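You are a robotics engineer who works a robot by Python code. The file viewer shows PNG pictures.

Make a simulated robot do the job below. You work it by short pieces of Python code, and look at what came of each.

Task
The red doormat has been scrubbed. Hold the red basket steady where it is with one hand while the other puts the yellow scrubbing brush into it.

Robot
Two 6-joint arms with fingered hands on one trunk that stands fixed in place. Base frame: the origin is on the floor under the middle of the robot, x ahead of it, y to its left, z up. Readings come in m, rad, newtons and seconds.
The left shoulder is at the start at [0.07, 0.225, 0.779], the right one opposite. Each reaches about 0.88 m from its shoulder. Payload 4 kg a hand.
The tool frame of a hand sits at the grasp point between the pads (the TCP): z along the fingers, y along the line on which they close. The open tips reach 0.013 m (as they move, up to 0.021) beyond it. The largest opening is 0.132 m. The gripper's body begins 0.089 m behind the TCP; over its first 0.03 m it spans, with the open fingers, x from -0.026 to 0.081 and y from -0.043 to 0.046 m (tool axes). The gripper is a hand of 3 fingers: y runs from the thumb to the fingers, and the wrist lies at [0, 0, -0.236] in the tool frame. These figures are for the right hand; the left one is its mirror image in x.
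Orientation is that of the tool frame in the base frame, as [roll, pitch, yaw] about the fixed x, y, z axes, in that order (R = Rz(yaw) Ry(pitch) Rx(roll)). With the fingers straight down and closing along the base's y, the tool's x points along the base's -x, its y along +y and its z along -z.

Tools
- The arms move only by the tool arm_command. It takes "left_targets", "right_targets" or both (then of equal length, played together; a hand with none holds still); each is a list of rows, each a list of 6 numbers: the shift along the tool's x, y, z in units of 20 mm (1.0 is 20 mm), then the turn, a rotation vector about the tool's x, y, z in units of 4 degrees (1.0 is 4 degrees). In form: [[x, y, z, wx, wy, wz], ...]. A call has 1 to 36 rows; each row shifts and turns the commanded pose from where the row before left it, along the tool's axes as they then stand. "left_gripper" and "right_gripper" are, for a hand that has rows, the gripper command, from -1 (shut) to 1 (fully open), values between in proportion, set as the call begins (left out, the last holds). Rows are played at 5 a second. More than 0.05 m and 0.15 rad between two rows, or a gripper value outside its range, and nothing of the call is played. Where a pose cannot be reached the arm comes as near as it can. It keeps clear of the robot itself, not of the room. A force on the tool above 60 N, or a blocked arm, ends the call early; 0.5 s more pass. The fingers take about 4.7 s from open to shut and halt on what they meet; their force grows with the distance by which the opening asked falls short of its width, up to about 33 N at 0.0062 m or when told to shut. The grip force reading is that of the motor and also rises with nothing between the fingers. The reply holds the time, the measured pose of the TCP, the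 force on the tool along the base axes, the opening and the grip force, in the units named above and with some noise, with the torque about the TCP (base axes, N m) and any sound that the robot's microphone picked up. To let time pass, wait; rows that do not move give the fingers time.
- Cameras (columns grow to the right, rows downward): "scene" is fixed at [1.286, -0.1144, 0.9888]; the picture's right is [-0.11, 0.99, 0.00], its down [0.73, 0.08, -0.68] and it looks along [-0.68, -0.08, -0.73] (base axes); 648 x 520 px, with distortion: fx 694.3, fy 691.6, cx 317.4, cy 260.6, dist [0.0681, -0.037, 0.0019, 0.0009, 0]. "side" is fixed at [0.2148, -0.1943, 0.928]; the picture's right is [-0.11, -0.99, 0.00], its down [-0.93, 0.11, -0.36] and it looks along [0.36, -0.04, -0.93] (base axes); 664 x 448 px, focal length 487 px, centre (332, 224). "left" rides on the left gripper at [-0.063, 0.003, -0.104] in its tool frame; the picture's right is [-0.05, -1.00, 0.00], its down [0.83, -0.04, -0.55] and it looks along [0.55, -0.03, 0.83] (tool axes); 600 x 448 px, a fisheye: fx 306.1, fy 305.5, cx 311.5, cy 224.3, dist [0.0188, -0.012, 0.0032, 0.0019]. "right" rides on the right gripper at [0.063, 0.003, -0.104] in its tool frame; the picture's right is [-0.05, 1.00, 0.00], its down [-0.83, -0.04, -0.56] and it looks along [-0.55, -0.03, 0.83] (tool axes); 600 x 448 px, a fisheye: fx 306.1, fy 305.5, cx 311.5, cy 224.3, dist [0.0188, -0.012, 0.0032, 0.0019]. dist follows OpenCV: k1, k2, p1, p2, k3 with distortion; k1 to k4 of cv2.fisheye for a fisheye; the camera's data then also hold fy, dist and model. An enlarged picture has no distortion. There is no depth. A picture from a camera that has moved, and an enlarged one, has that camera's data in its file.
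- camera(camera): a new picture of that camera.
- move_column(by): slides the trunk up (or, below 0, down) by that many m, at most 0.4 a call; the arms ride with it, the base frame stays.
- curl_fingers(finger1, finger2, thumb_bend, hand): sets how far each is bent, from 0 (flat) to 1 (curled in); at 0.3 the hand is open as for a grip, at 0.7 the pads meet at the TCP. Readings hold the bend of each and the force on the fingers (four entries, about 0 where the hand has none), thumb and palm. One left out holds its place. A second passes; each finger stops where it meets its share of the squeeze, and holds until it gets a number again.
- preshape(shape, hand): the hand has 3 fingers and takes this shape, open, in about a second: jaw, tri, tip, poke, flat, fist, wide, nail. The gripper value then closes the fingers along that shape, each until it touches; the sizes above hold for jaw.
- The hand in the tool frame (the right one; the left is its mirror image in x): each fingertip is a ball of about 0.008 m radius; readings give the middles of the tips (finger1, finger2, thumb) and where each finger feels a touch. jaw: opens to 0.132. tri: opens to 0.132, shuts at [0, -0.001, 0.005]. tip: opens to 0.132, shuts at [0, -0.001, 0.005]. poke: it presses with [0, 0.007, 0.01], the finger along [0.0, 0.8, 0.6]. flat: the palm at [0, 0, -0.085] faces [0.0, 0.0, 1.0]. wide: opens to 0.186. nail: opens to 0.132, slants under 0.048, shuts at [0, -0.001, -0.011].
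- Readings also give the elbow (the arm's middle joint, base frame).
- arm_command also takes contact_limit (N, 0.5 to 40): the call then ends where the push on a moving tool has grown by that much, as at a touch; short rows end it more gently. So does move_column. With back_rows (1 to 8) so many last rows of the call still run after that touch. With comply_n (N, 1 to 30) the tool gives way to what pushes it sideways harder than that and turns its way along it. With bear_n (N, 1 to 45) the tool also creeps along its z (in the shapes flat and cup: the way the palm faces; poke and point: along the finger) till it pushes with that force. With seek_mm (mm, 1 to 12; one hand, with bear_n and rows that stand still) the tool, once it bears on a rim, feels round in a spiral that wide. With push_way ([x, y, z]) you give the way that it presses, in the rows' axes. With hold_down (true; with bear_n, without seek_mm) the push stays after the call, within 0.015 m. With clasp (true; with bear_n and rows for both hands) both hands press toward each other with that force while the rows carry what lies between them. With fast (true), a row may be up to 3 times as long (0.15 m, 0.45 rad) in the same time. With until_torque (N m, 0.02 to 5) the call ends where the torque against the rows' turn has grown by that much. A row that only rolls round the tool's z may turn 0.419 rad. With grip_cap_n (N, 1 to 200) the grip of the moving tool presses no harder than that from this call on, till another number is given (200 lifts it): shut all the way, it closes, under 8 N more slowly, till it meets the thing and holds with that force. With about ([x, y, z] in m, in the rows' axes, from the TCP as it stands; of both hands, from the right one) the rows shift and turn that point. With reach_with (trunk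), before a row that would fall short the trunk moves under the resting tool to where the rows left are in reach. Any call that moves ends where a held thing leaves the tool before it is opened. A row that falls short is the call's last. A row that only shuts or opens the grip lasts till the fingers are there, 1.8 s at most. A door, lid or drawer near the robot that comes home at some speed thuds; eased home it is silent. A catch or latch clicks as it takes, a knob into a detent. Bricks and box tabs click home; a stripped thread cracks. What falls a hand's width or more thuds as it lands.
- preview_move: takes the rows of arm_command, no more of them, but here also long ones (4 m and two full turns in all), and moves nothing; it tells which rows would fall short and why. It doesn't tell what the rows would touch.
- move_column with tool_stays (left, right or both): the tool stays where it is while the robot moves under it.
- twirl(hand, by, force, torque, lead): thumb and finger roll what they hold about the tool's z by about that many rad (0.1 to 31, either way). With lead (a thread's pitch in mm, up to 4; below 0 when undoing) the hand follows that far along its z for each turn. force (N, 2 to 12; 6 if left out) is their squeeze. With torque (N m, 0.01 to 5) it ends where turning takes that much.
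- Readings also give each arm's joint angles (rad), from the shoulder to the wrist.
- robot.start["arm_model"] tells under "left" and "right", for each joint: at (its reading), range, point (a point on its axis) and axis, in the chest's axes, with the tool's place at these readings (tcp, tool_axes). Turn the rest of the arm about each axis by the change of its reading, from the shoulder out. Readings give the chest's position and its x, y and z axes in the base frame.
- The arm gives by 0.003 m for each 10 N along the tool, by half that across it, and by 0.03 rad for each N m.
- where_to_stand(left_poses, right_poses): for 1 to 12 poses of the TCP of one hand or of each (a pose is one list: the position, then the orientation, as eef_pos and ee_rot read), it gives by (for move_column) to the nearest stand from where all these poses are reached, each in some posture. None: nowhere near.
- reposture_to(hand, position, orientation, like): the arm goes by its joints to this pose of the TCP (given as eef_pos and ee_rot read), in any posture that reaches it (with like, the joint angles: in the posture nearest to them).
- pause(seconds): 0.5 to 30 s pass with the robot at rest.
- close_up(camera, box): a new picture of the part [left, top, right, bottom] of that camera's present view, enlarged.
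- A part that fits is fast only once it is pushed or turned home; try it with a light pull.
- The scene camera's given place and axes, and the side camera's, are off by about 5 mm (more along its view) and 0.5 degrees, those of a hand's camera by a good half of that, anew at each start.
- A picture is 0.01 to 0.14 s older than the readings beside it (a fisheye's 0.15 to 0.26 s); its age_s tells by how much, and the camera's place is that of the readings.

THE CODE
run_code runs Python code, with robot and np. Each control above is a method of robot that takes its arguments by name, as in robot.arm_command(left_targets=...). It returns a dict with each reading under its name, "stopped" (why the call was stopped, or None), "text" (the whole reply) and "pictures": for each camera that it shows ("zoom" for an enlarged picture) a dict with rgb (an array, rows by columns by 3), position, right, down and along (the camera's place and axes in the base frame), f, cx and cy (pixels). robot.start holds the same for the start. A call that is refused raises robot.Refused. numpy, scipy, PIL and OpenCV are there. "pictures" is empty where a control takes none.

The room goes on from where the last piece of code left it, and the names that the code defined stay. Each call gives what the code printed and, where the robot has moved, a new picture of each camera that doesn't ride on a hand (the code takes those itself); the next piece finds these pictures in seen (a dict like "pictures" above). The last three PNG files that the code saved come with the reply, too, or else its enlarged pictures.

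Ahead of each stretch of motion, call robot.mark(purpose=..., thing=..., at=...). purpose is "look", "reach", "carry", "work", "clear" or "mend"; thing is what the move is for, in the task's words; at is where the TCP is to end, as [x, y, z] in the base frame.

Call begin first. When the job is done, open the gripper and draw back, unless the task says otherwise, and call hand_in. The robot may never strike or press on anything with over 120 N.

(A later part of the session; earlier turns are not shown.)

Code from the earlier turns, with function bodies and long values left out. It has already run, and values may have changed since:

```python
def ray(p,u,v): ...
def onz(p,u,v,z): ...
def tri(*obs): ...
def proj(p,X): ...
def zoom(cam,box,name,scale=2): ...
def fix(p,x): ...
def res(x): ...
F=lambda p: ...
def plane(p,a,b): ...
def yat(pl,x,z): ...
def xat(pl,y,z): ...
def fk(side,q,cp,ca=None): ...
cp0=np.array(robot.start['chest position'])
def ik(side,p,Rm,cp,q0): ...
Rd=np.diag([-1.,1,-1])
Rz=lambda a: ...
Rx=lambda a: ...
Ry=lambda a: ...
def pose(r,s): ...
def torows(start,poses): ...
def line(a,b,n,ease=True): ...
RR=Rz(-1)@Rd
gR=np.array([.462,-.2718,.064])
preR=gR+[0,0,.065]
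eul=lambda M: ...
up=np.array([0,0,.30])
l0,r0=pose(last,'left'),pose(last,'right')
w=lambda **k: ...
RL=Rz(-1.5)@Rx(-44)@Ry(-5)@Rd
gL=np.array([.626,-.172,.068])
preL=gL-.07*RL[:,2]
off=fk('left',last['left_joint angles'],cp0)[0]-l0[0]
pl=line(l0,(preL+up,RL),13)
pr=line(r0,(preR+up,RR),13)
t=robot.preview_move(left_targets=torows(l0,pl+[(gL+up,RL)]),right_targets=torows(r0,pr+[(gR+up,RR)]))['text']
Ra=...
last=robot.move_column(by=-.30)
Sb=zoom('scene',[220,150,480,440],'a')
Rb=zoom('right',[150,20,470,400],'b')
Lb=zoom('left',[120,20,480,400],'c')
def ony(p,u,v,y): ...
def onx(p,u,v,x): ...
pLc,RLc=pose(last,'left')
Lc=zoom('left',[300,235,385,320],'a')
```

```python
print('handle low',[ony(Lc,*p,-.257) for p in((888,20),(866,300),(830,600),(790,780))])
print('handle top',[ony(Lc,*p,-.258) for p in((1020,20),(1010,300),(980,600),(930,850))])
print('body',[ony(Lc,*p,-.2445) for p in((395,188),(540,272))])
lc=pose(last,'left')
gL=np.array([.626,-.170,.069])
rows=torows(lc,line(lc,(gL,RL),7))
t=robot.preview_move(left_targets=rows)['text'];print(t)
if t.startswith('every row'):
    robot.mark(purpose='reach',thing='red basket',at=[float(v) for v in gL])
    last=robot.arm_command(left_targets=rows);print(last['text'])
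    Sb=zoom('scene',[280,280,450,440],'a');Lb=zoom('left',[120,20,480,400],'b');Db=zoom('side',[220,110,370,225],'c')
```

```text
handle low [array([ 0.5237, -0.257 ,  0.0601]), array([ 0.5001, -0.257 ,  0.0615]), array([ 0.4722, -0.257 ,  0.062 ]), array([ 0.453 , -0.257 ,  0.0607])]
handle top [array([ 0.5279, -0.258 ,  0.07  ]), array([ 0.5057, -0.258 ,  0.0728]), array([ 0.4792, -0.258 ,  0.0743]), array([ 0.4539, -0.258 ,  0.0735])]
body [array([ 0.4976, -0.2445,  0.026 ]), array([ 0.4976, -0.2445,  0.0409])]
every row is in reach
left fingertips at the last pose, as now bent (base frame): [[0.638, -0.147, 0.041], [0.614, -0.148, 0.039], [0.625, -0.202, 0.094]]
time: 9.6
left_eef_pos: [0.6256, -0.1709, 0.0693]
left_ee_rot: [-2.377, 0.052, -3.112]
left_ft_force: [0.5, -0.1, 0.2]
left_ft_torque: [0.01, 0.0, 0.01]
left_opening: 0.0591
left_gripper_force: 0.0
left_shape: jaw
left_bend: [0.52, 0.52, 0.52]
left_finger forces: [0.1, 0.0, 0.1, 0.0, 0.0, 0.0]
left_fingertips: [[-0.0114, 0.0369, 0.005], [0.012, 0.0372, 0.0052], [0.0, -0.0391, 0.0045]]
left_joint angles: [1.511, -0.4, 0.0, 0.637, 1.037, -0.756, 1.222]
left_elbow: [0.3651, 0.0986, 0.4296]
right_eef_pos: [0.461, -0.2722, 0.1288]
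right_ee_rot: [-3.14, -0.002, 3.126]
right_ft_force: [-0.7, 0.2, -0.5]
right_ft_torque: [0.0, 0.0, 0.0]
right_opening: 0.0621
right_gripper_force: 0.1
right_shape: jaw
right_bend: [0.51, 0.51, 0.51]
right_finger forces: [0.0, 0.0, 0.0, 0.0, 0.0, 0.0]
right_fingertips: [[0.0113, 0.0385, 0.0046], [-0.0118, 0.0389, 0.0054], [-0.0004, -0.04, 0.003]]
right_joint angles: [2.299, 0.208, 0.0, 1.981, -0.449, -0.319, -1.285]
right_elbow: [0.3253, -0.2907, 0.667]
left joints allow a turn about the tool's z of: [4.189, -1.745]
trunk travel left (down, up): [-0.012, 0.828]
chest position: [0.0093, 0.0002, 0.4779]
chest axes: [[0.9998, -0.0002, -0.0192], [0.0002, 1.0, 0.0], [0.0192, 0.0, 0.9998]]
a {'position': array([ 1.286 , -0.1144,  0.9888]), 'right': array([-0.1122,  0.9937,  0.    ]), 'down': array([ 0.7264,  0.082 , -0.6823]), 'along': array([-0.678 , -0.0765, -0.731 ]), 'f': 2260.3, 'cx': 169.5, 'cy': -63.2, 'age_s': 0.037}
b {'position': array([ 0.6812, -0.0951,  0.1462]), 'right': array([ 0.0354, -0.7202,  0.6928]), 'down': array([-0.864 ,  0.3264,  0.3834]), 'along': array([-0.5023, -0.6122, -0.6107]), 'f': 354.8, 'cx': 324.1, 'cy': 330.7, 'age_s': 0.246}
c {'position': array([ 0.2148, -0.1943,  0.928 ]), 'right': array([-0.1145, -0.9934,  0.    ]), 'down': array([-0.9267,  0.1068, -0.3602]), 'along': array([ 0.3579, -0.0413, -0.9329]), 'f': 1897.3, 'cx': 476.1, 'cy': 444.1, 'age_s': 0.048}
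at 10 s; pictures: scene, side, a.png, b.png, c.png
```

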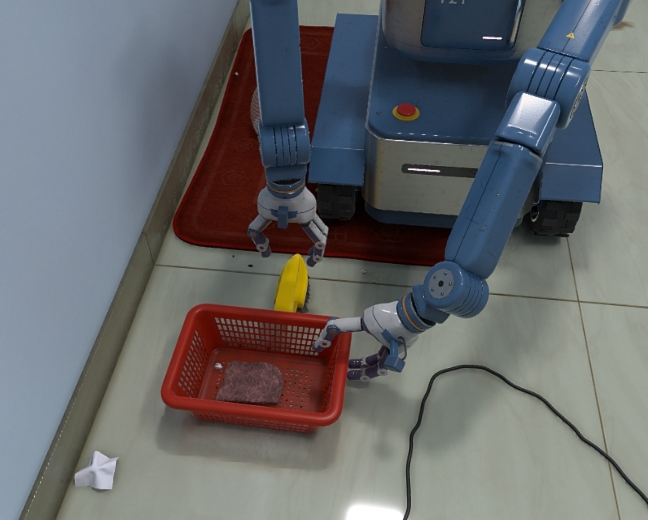

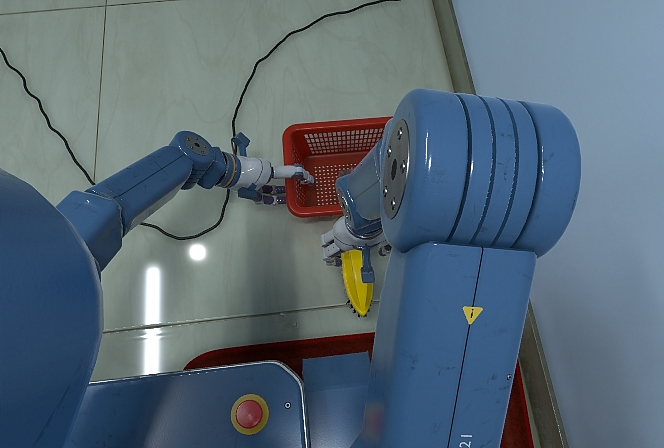

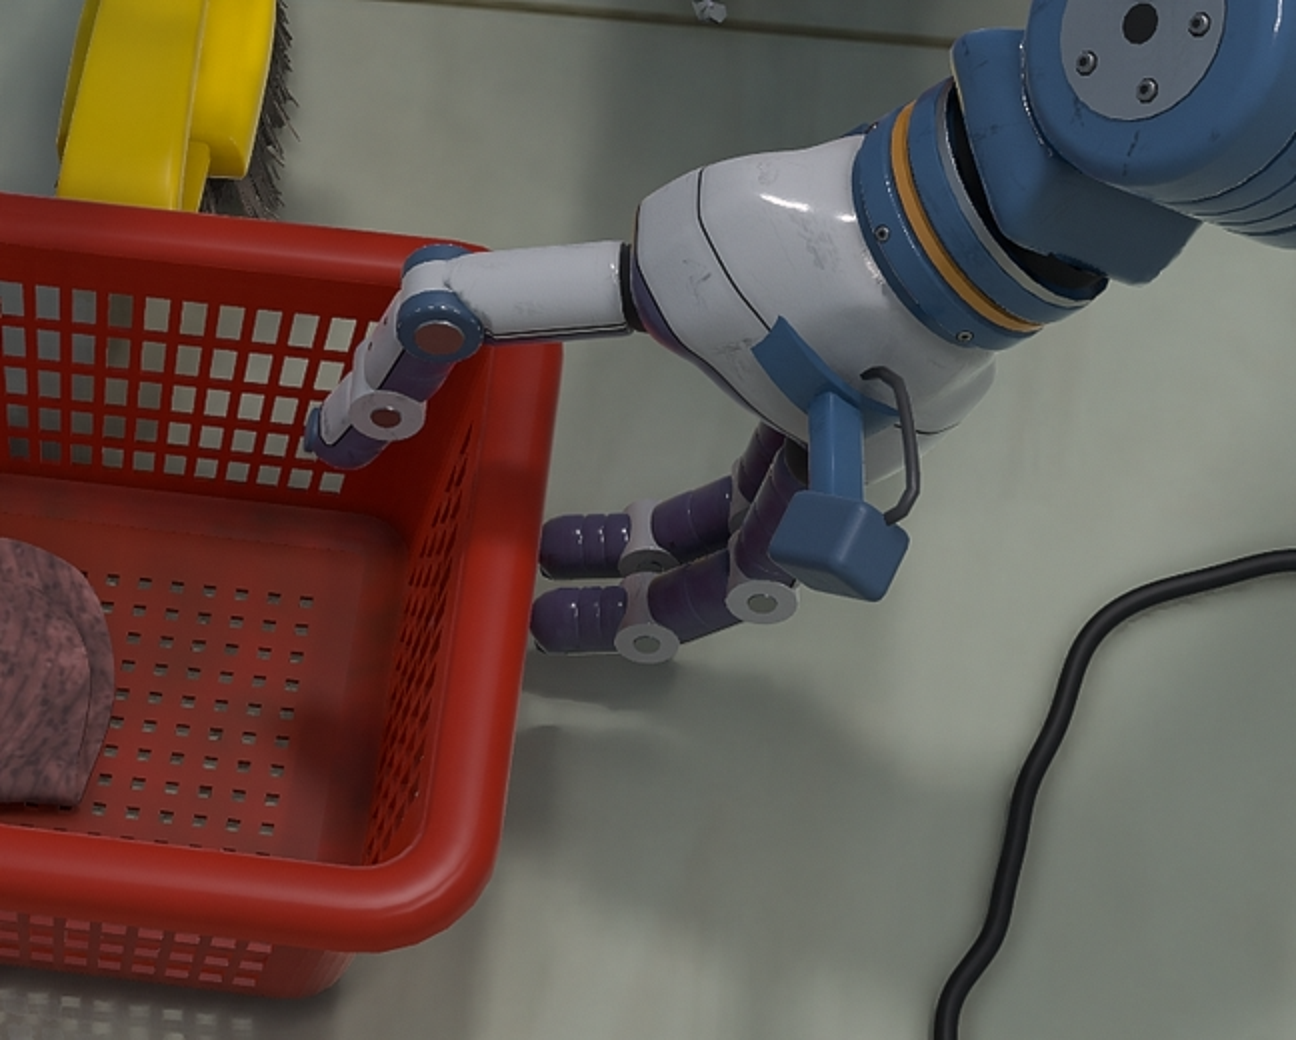

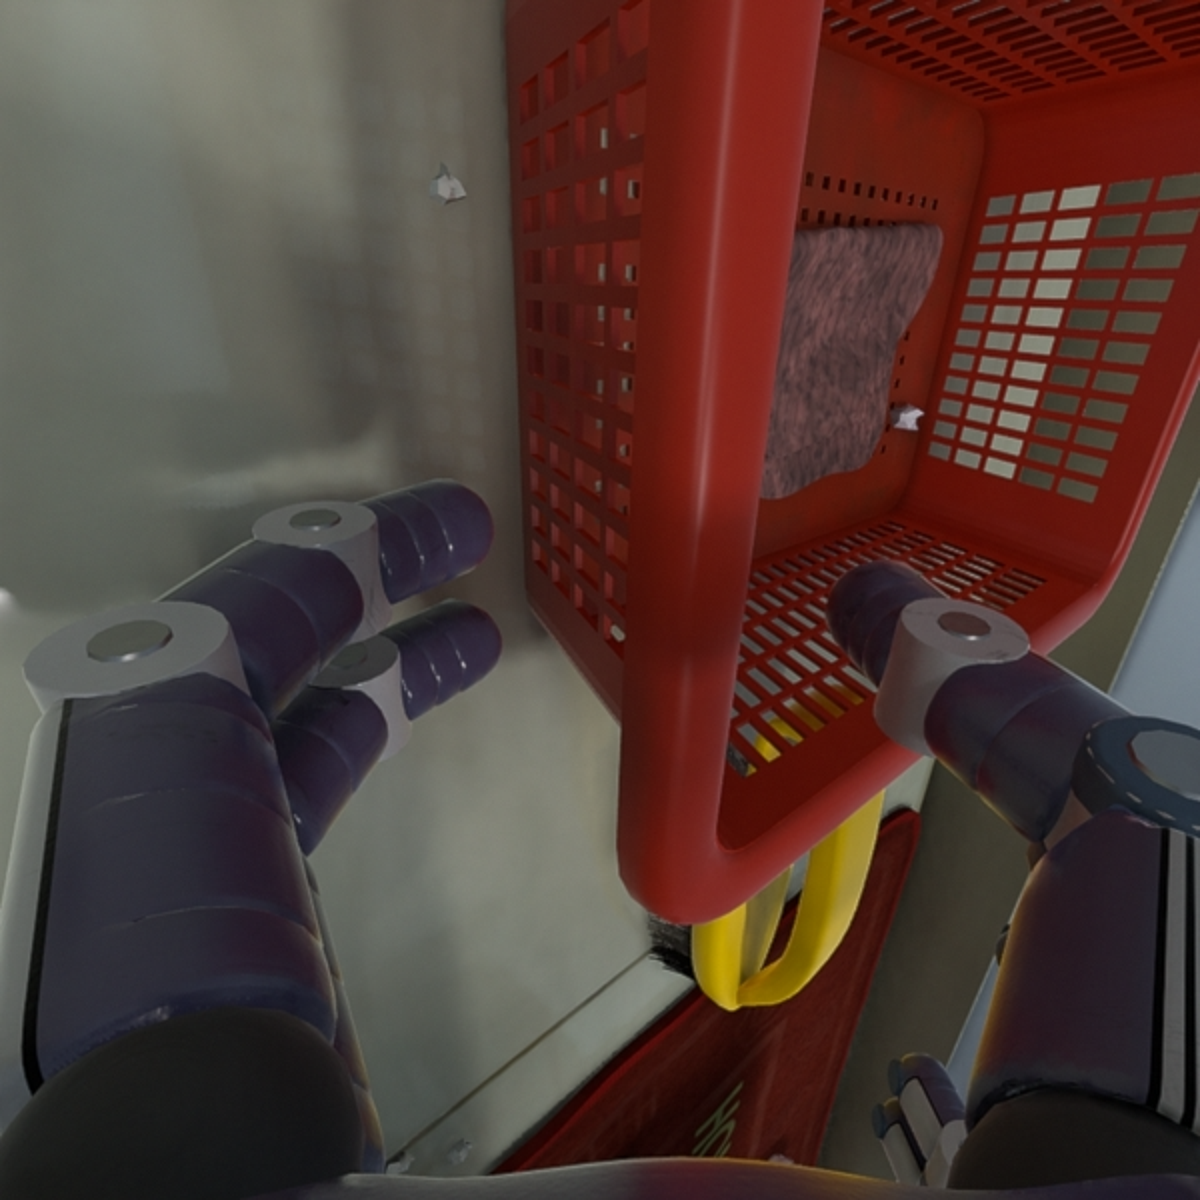

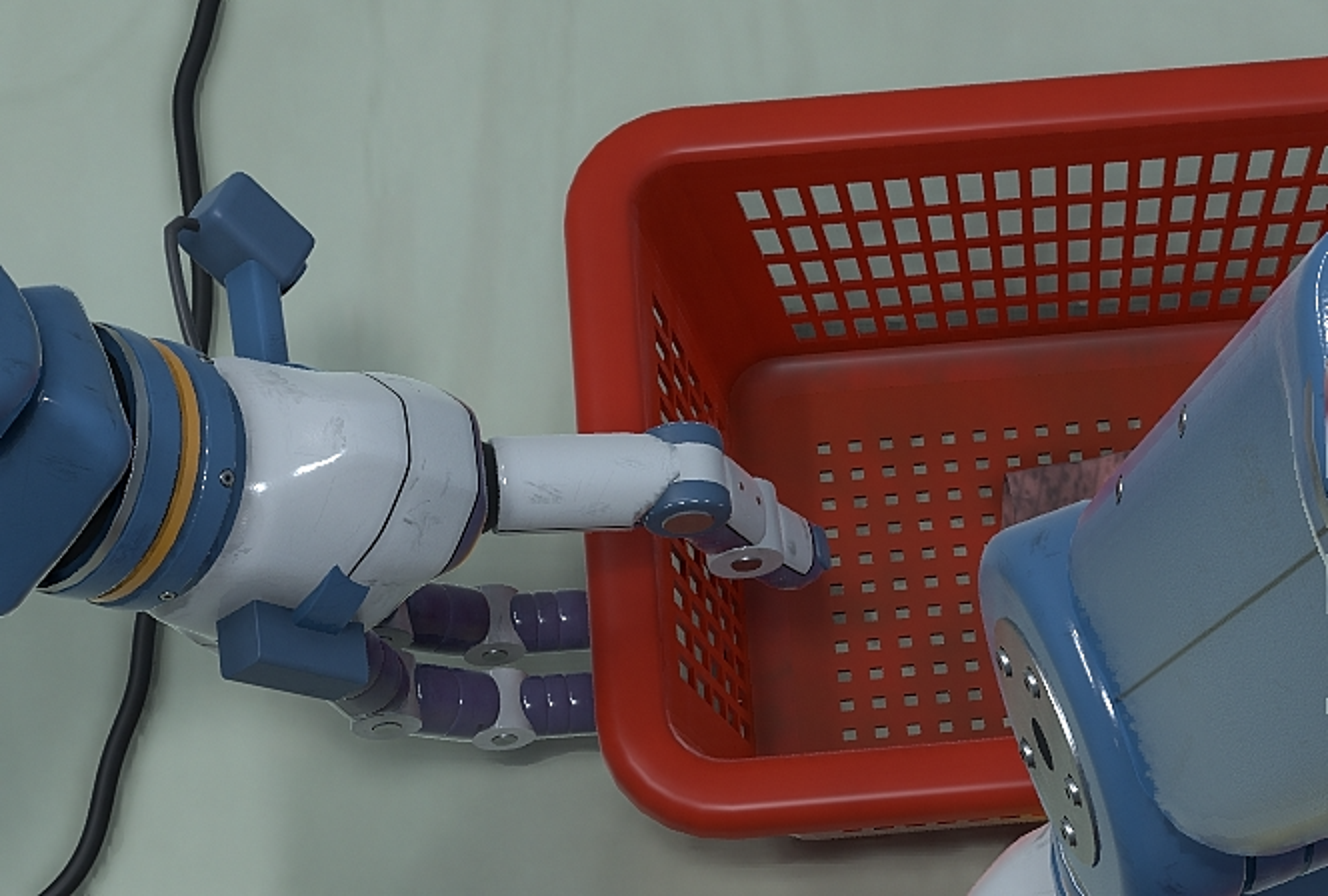

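```python
Z=[0.]*6
def show(r,sides=('left','right')):
    print('\n'.join(l for l in r['text'].split('\n') if not any(k in l for k in('elbow','chest axes','_shape','allow a turn'))));print('stopped',r['stopped'])
robot.mark(purpose='reach',thing='red basket',at=[float(v) for v in gL])
last=robot.arm_command(left_targets=[Z]*8,left_gripper=-1,grip_cap_n=6);show(last)
Sb=zoom('scene',[140,260,440,460],'a');Lb=zoom('left',[120,20,480,400],'b');Db=zoom('side',[220,110,370,225],'c')
```

```text
time: 13.8
left_eef_pos: [0.6256, -0.1707, 0.0693]
left_ee_rot: [-2.376, 0.057, -3.11]
left_ft_force: [0.2, 0.9, 1.2]
left_mean force: [0.02, -0.22, 0.25]
left_ft_torque: [0.04, 0.01, -0.02]
left_opening: 0.0087
left_gripper_force: 6.0
left_bend: [0.68, 0.67, 0.69]
left_finger forces: [0.7, 1.8, 0.0, 0.1, 2.9, 0.0]
left_fingertips: [[-0.0118, 0.0114, 0.0042], [0.0118, 0.012, 0.0042], [-0.0003, -0.0082, 0.0028]]
left_touch: [[-0.01, 0.0062, 0.0082], [0.0122, 0.0065, 0.008], [-0.0004, -0.0015, -0.0013]]
left_joint angles: [1.511, -0.401, 0.0, 0.639, 1.038, -0.754, 1.22]
right_eef_pos: [0.4611, -0.2715, 0.1305]
right_ee_rot: [-3.14, -0.002, 3.126]
right_ft_force: [-0.1, 0.3, -0.4]
right_mean force: [0.0, 0.03, 0.06]
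right_ft_torque: [-0.01, 0.02, -0.01]
right_opening: 0.0621
right_gripper_force: 0.1
right_bend: [0.51, 0.51, 0.51]
right_finger forces: [0.0, 0.1, 0.1, 0.0, 0.0, 0.0]
right_fingertips: [[0.0113, 0.0385, 0.0046], [-0.0118, 0.0389, 0.0054], [-0.0004, -0.04, 0.003]]
right_joint angles: [2.297, 0.208, 0.0, 1.981, -0.449, -0.318, -1.285]
trunk travel left (down, up): [-0.012, 0.828]
chest position: [0.0093, 0.0002, 0.4779]
stopped None
a {'position': array([ 1.286 , -0.1144,  0.9888]), 'right': array([-0.1122,  0.9937,  0.    ]), 'down': array([ 0.7264,  0.082 , -0.6823]), 'along': array([-0.678 , -0.0765, -0.731 ]), 'f': 1504.4, 'cx': 382.8, 'cy': 45.1, 'age_s': 0.024}
b {'position': array([ 0.6811, -0.0949,  0.1464]), 'right': array([ 0.0354, -0.7209,  0.692 ]), 'down': array([-0.8644,  0.3254,  0.3832]), 'along': array([-0.5015, -0.6118, -0.6117]), 'f': 354.8, 'cx': 324.1, 'cy': 330.7, 'age_s': 0.233}
c {'position': array([ 0.2148, -0.1943,  0.928 ]), 'right': array([-0.1145, -0.9934,  0.    ]), 'down': array([-0.9267,  0.1068, -0.3602]), 'along': array([ 0.3579, -0.0413, -0.9329]), 'f': 1897.3, 'cx': 476.1, 'cy': 444.1, 'age_s': 0.034}
at 14 s; pictures: scene, side, a.png, b.png, c.png
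```

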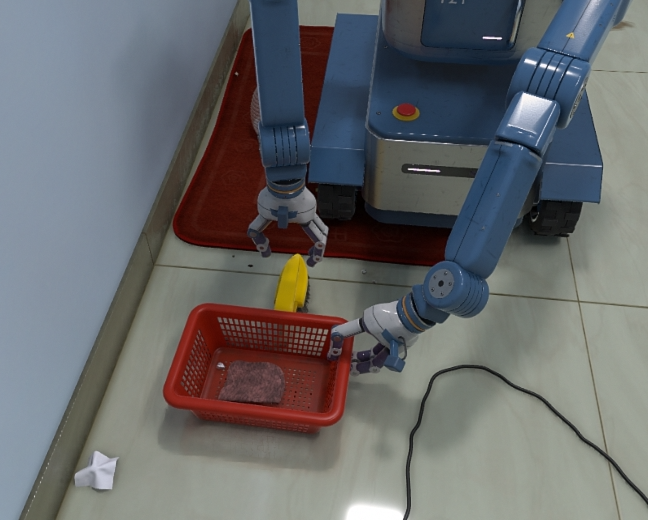

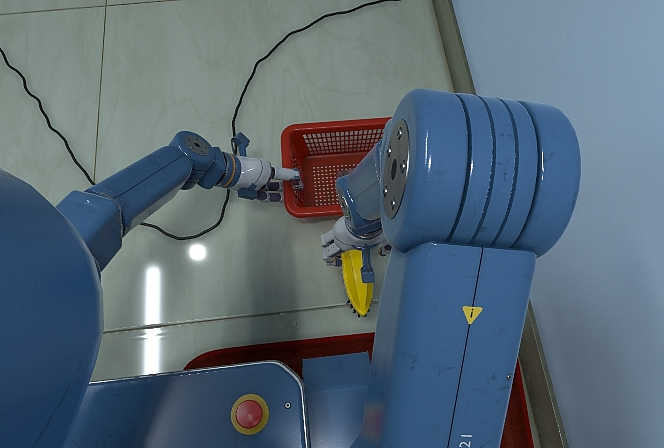

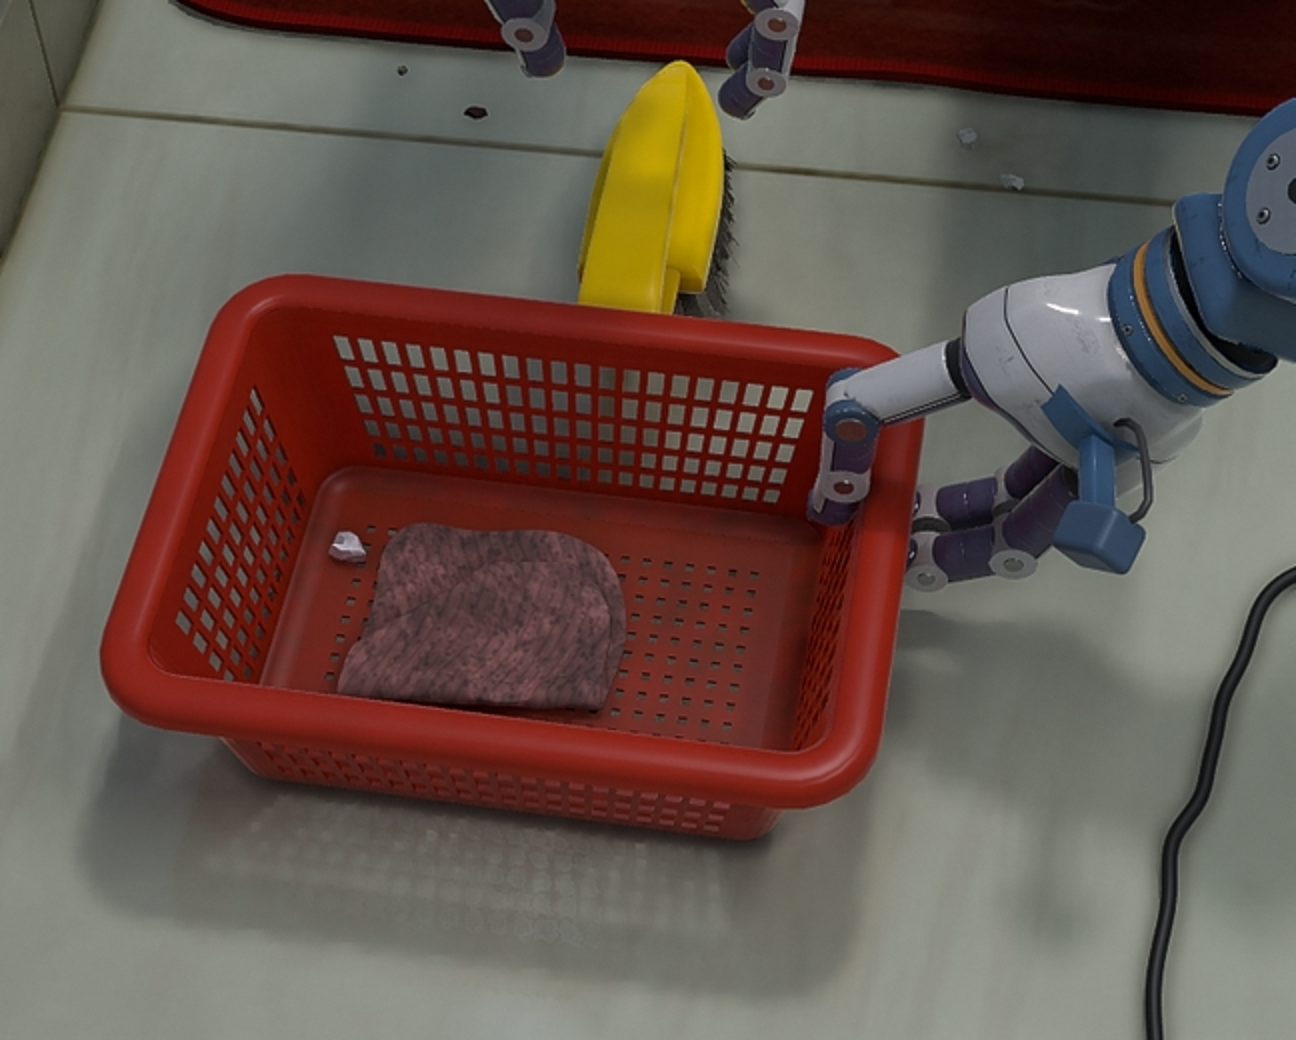

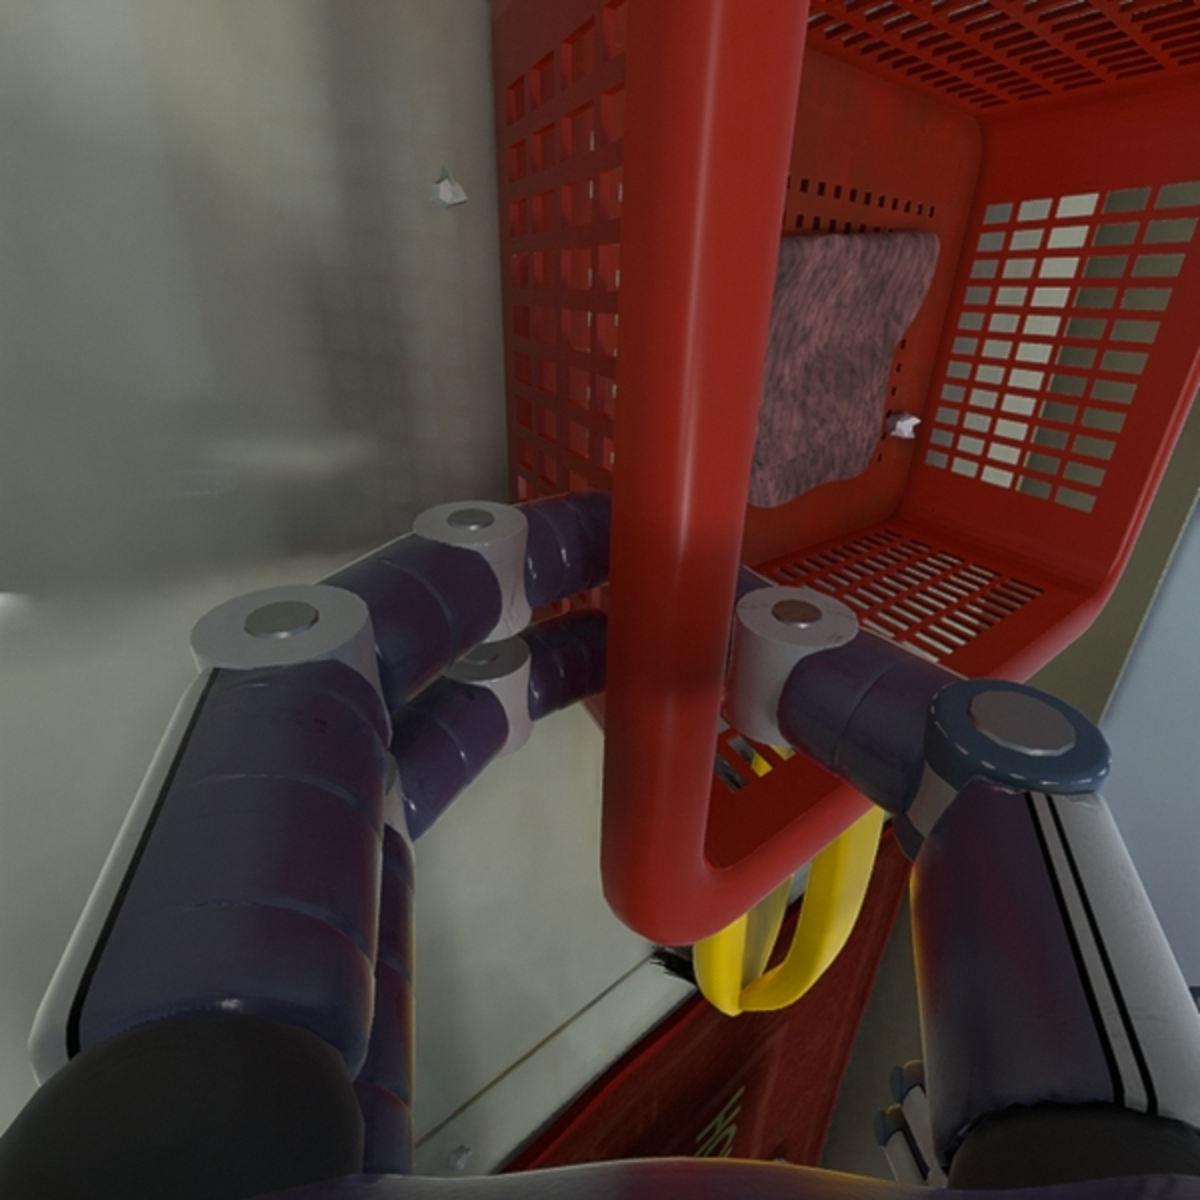

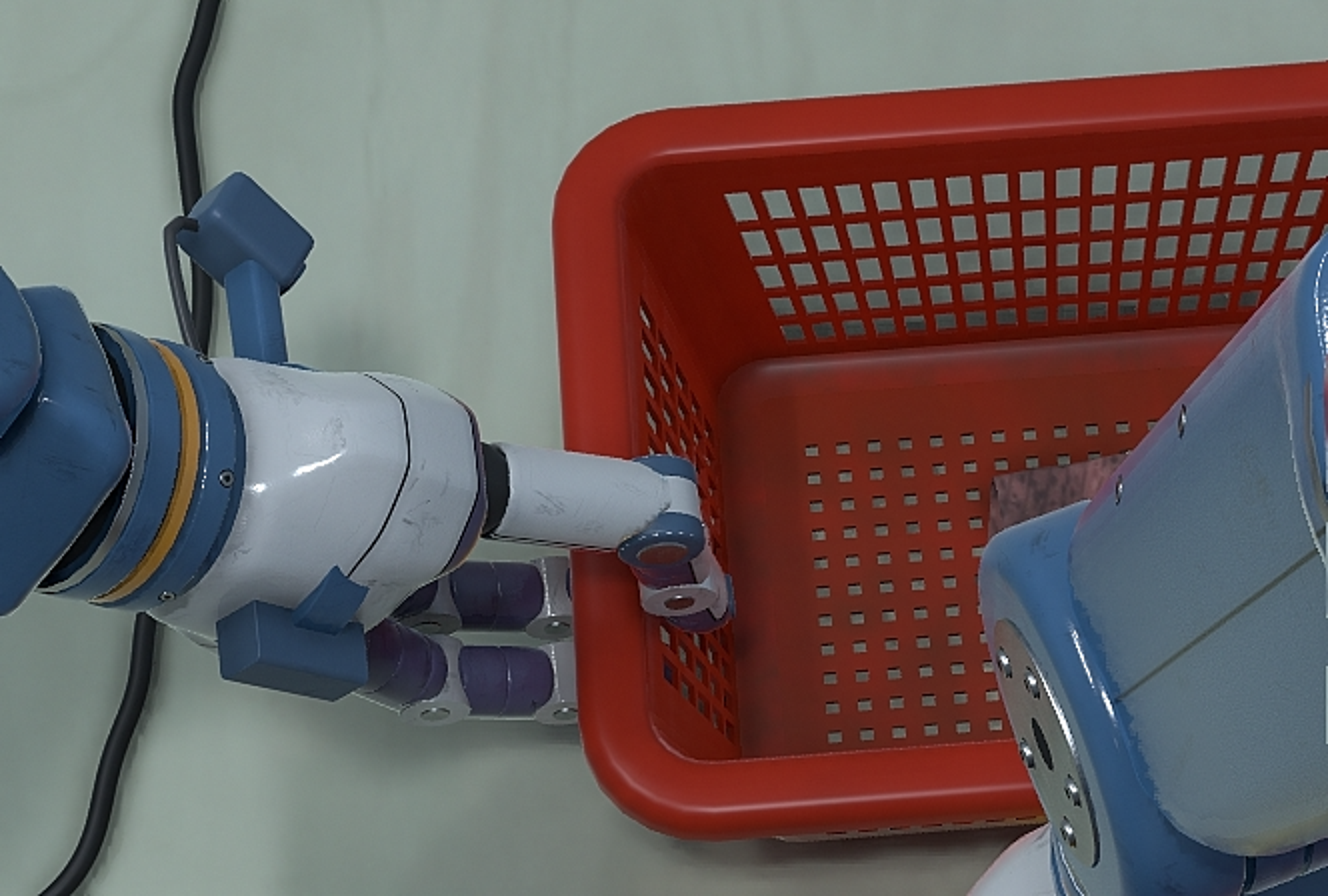

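```python
rc=pose(last,'right')
print(proj(Rb,[rc[0]+rc[1]@np.array(t) for t in last['right_fingertips']]))
gR=np.array([.465,-.2705,.067])
rows=torows(rc,line(rc,(gR,RR),6))
robot.mark(purpose='reach',thing='yellow scrubbing brush',at=[float(v) for v in gR])
last=robot.arm_command(right_targets=rows,right_gripper=-.25)
print(last['right_eef_pos'],last['stopped'],last['right_finger forces'])
if last['stopped'] is None and np.linalg.norm(np.array(last['right_eef_pos'])-gR)<.004:
    last=robot.arm_command(right_targets=[Z]*3,right_gripper=-1,grip_cap_n=18)
show(last)
Sb=zoom('scene',[220,210,400,350],'a');Rc=zoom('right',[130,0,490,400],'b');Lb=zoom('left',[300,250,420,370],'c')
```

```text
[[840.5053 543.8126]
 [825.5463 662.1859]
 [363.2573 633.9466]]
[0.4665, -0.2709, 0.0656] None [0.0, 0.1, 0.0, 0.0, 0.1, 0.0]
time: 17.3
left_eef_pos: [0.6257, -0.1707, 0.0693]
left_ee_rot: [-2.376, 0.057, -3.11]
left_ft_force: [0.1, 0.4, 0.5]
left_mean force: [0.15, -0.15, 0.37]
left_ft_torque: [0.05, -0.01, -0.02]
left_opening: 0.0086
left_gripper_force: 5.8
left_bend: [0.68, 0.67, 0.69]
left_finger forces: [0.7, 2.0, 0.0, 0.0, 3.0, 0.0]
left_fingertips: [[-0.0118, 0.0114, 0.0042], [0.0118, 0.012, 0.0042], [-0.0003, -0.0082, 0.0028]]
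left_touch: [[-0.0109, 0.006, 0.0075], [0.012, 0.0076, 0.0078], [-0.0007, -0.0026, -0.002]]
left_joint angles: [1.511, -0.401, 0.0, 0.639, 1.038, -0.754, 1.22]
right_eef_pos: [0.4663, -0.2709, 0.0657]
right_ee_rot: [3.141, 0.005, 3.126]
right_ft_force: [-0.7, -0.1, -0.8]
right_mean force: [-0.01, -0.02, -0.22]
right_ft_torque: [-0.05, 0.02, 0.01]
right_opening: 0.0226
right_gripper_force: 17.4
right_bend: [0.64, 0.64, 0.63]
right_finger forces: [7.0, 6.5, 0.0, 0.0, 15.6, 0.0]
right_fingertips: [[0.0121, 0.0178, 0.0054], [-0.012, 0.0179, 0.0053], [0.0, -0.0189, 0.0033]]
right_touch: [[0.0121, 0.0128, 0.0022], [-0.0114, 0.0133, -0.0003], [-0.0005, -0.0128, 0.003]]
right_joint angles: [2.103, 0.18, 0.0, 1.88, -0.428, -0.211, -1.293]
trunk travel left (down, up): [-0.012, 0.828]
chest position: [0.0093, 0.0002, 0.4779]
stopped None
a {'position': array([ 1.286 , -0.1144,  0.9888]), 'right': array([-0.1122,  0.9937,  0.    ]), 'down': array([ 0.7264,  0.082 , -0.6823]), 'along': array([-0.678 , -0.0765, -0.731 ]), 'f': 2501.8, 'cx': 350.6, 'cy': 189.9, 'age_s': 0.04}
b {'position': array([ 0.4017, -0.2663,  0.17  ]), 'right': array([0.0671, 0.9978, 0.001 ]), 'down': array([ 0.8285, -0.0563,  0.5572]), 'along': array([ 0.556 , -0.0366, -0.8303]), 'f': 334.0, 'cx': 302.9, 'cy': 351.1, 'age_s': 0.19}
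c {'position': array([ 0.6811, -0.0949,  0.1464]), 'right': array([ 0.0354, -0.721 ,  0.692 ]), 'down': array([-0.8644,  0.3255,  0.3832]), 'along': array([-0.5016, -0.6117, -0.6117]), 'f': 1320.5, 'cx': 62.4, 'cy': -111.7, 'age_s': 0.25}
at 17 s; pictures: scene, side, a.png, b.png, c.png
```

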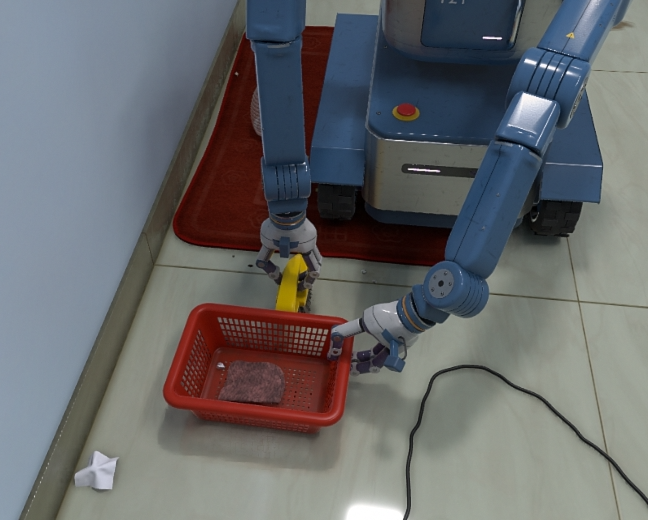

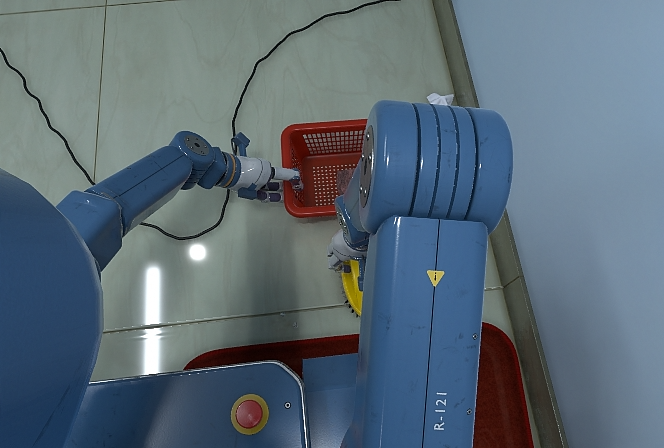

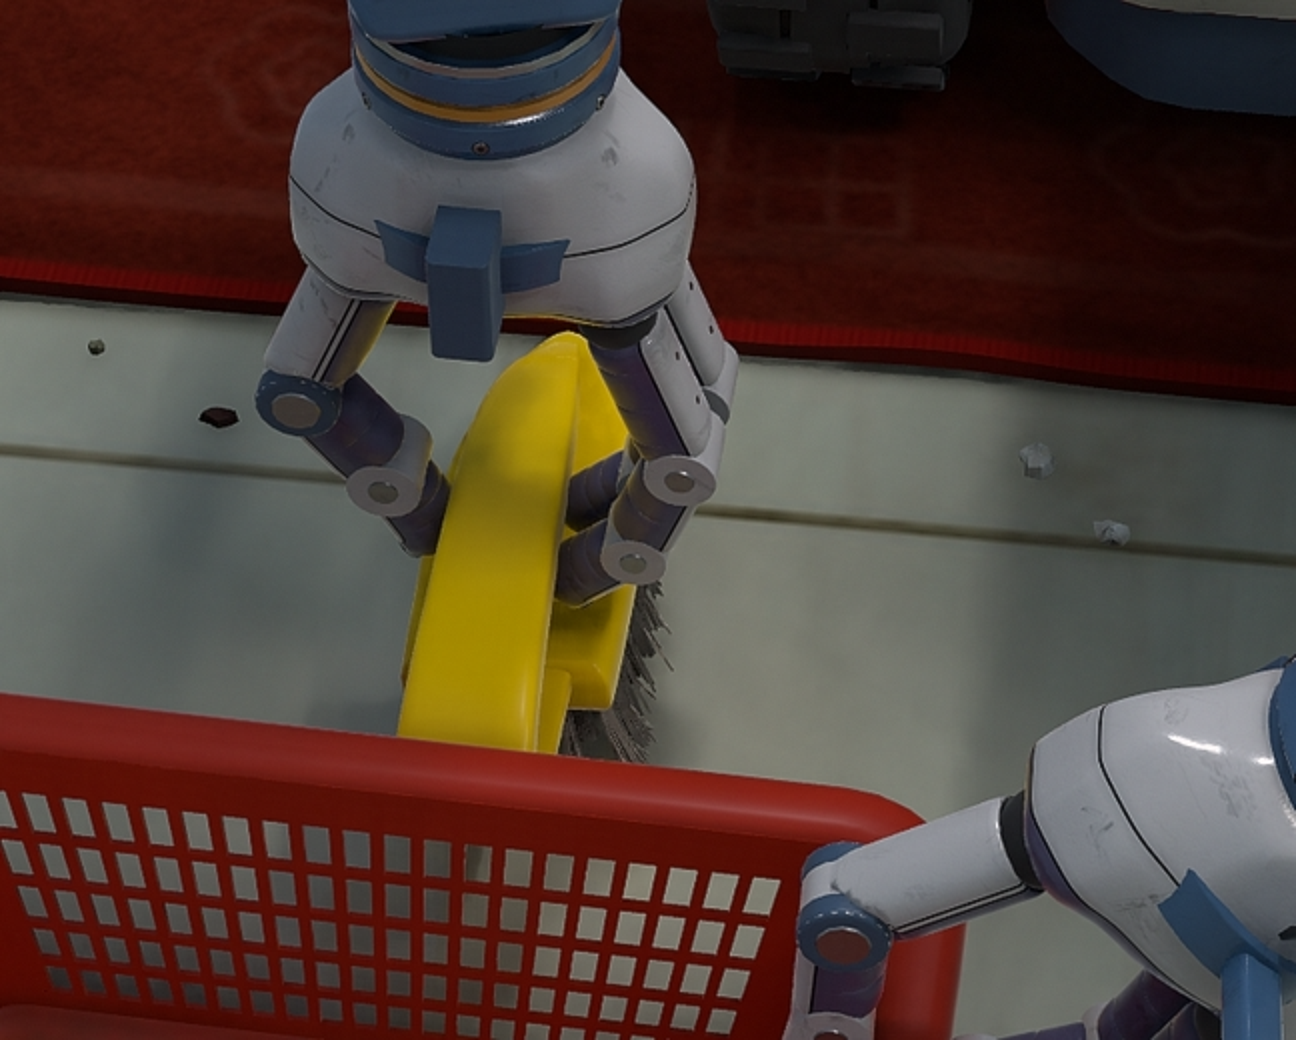

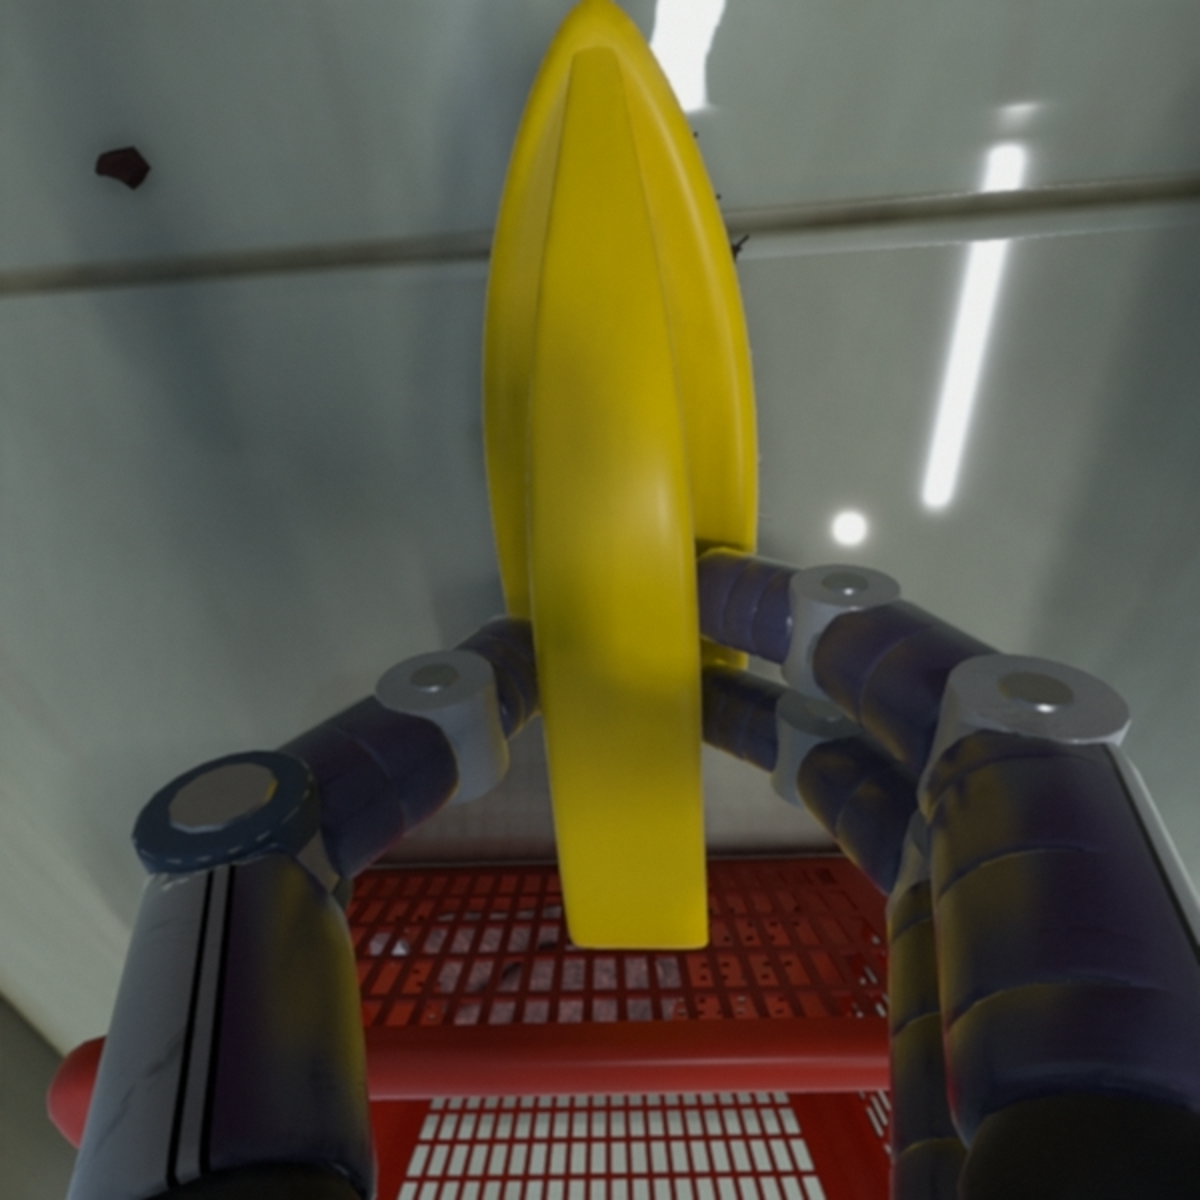

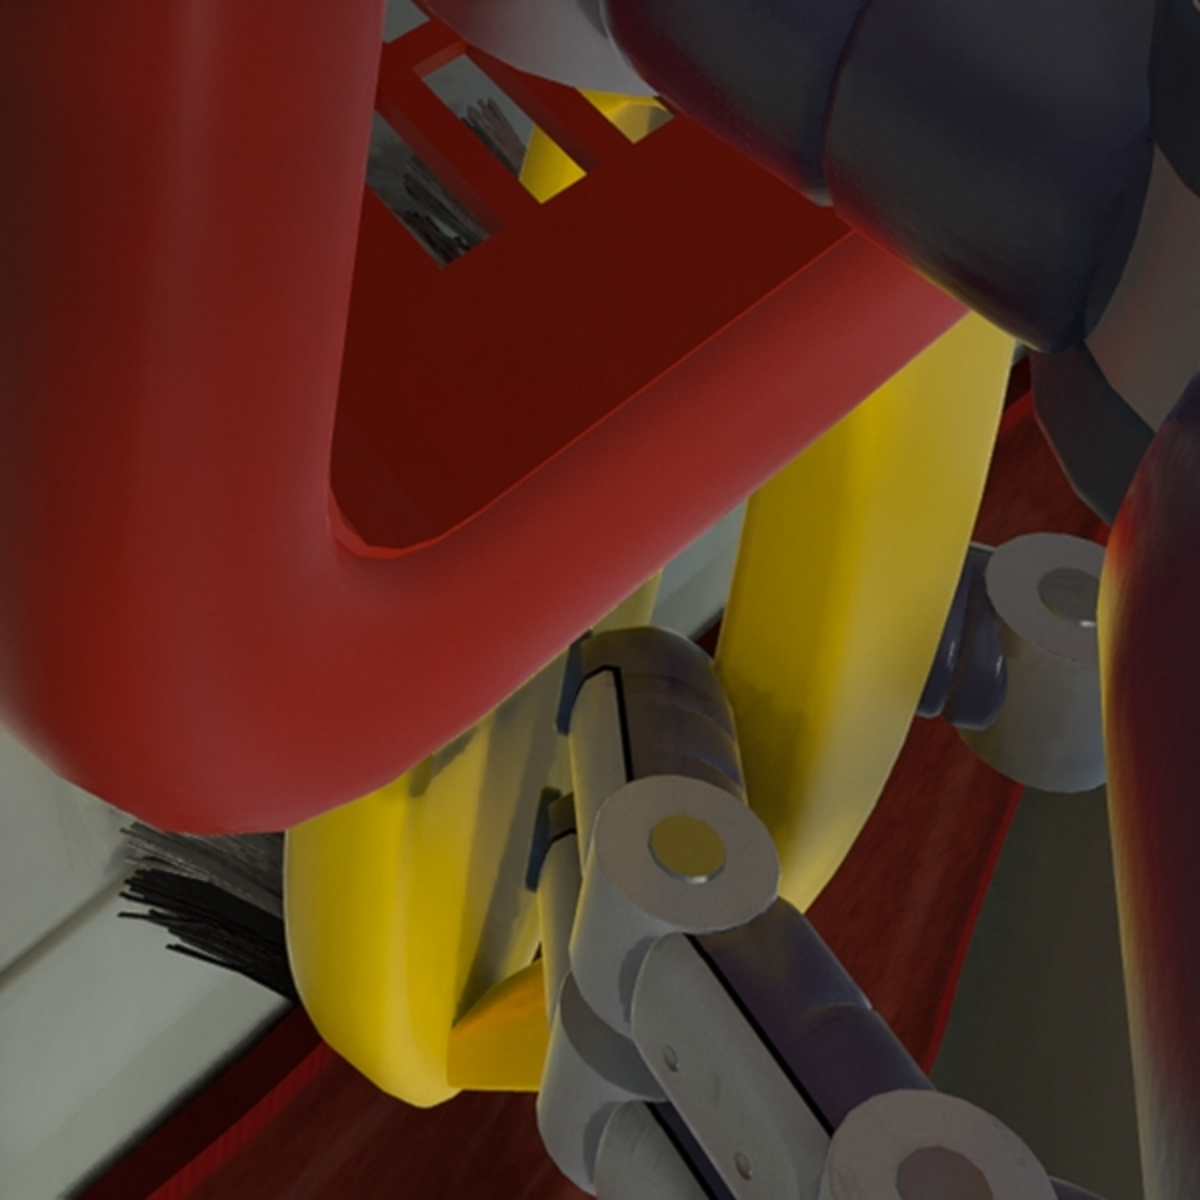

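```python
from scipy.interpolate import PchipInterpolator
rc=pose(last,'right');grab=rc
yaw0=-1.0
K=np.array([[0,*rc[0],yaw0],[2,.457,-.272,.080,-2],[5,.455,-.282,.140,-20],[8,.485,-.297,.184,-50],[11,.565,-.307,.194,-78],[14,.640,-.305,.186,-91],[16,.657,-.303,.170,-91.7]])
f=PchipInterpolator(K[:,0],K[:,1:]);ps=[(f(i)[:3],Rz(f(i)[3])@Rd) for i in range(1,17)]
rows=torows(rc,ps);print(np.array(rows).round(2))
t=robot.preview_move(right_targets=torows(rc,ps+[(np.array([.657,-.302,.068]),ps[-1][1])]))['text'];print(t)
```

```text
[[ 0.29 -0.02 -0.26  0.01  0.07  0.1 ]
 [ 0.17 -0.04 -0.46  0.    0.    0.18]
 [ 0.05 -0.11 -0.82  0.    0.    0.85]
 [ 0.02 -0.19 -1.14  0.    0.    1.7 ]
 [-0.03 -0.21 -1.04  0.    0.    1.95]
 [-0.3  -0.15 -0.89  0.    0.    2.24]
 [-0.62  0.03 -0.81  0.    0.    2.66]
 [-0.7   0.27 -0.5   0.    0.    2.6 ]
 [-0.86  0.68 -0.25  0.    0.    2.56]
 [-0.9   1.19 -0.18  0.    0.    2.51]
 [-0.57  1.33 -0.07  0.    0.    1.94]
 [-0.28  1.38  0.06  0.    0.    1.47]
 [-0.11  1.38  0.15  0.    0.    1.2 ]
 [ 0.02  0.96  0.2   0.    0.    0.58]
 [ 0.06  0.55  0.33  0.    0.    0.13]
 [ 0.06  0.29  0.47  0.    0.    0.05]]
every row is in reach
right fingertips at the last pose, as now bent (base frame): [[0.675, -0.29, 0.063], [0.674, -0.314, 0.064], [0.637, -0.301, 0.065]]
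at 17 s; pictures: scene, side
```

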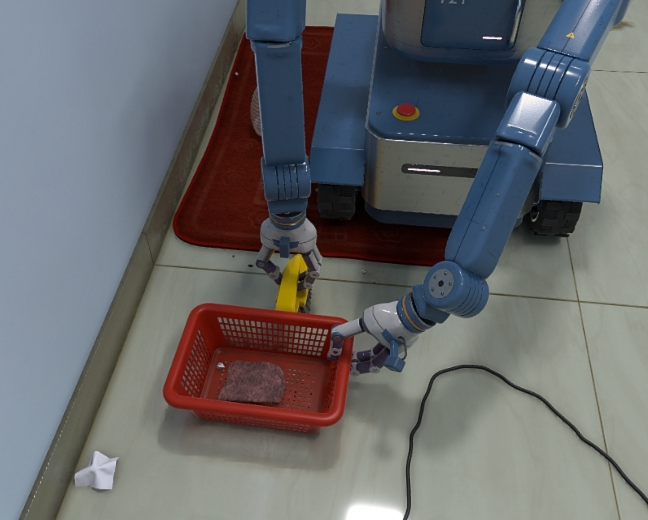

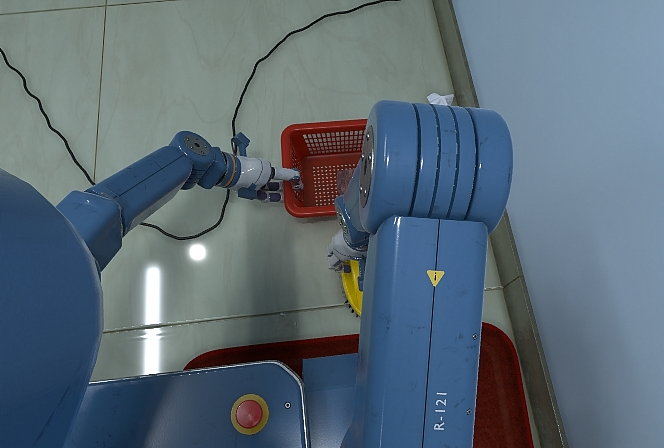

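```python
ps=[(f(i)[:3],Rz(f(i)[3])@Rd) for i in np.linspace(0,16,23)[1:]]
rows=torows(rc,ps)
robot.mark(purpose='carry',thing='yellow scrubbing brush',at=[.657,-.302,.069])
last=robot.arm_command(right_targets=rows);show(last)
Sb=zoom('scene',[140,230,440,460],'a');Re=zoom('right',[130,0,490,400],'b');Lb=zoom('left',[250,20,560,330],'c')
```

```text
time: 22.3
left_eef_pos: [0.6257, -0.1707, 0.0692]
left_ee_rot: [-2.376, 0.057, -3.11]
left_ft_force: [0.5, 0.3, 0.9]
left_ft_torque: [0.02, 0.01, -0.02]
left_opening: 0.0083
left_gripper_force: 6.3
left_bend: [0.68, 0.68, 0.69]
left_finger forces: [0.7, 2.3, 0.0, 0.0, 3.0, 0.0]
left_fingertips: [[-0.0118, 0.0114, 0.0042], [0.0118, 0.0123, 0.0028], [-0.0003, -0.0082, 0.0028]]
left_touch: [[-0.0105, 0.0057, 0.0084], [0.0123, 0.0079, 0.008], [-0.0006, -0.0017, -0.0022]]
left_joint angles: [1.511, -0.401, 0.0, 0.639, 1.038, -0.754, 1.22]
right_eef_pos: [0.6559, -0.3031, 0.1719]
right_ee_rot: [3.139, 0.002, 1.538]
right_ft_force: [-0.4, 0.1, -1.7]
right_ft_torque: [-0.02, 0.06, -0.01]
right_opening: 0.0019
right_gripper_force: 18.3
right_bend: [0.72, 0.73, 0.72]
right_finger forces: [1.4, 2.5, 0.1, 0.0, 0.1, 0.0]
right_fingertips: [[0.0116, 0.0044, 0.0032], [-0.0118, 0.0031, 0.0026], [-0.0002, -0.0028, 0.0]]
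right_touch: [[0.0113, 0.0191, -0.0203], [-0.0126, 0.0233, -0.0227], -]
right_joint angles: [1.993, 0.155, 0.0, 1.045, -0.077, -0.922, -0.063]
trunk travel left (down, up): [-0.012, 0.828]
chest position: [0.0093, 0.0001, 0.4779]
stopped None
a {'position': array([ 1.286 , -0.1144,  0.9888]), 'right': array([-0.1122,  0.9937,  0.    ]), 'down': array([ 0.7264,  0.082 , -0.6823]), 'along': array([-0.678 , -0.0765, -0.731 ]), 'f': 1504.4, 'cx': 382.8, 'cy': 77.7, 'age_s': 0.047}
b {'position': array([ 0.6592, -0.2416,  0.2752]), 'right': array([ 0.9964, -0.0846,  0.0031]), 'down': array([-0.072 , -0.8276,  0.5566]), 'along': array([-0.0445, -0.5548, -0.8308]), 'f': 334.0, 'cx': 302.9, 'cy': 351.1, 'age_s': 0.197}
c {'position': array([ 0.6811, -0.095 ,  0.1463]), 'right': array([ 0.0352, -0.7212,  0.6918]), 'down': array([-0.8644,  0.3255,  0.3833]), 'along': array([-0.5016, -0.6115, -0.6119]), 'f': 387.4, 'cx': 92.4, 'cy': 418.0, 'age_s': 0.224}
at 22 s; pictures: scene, side, a.png, b.png, c.png
```

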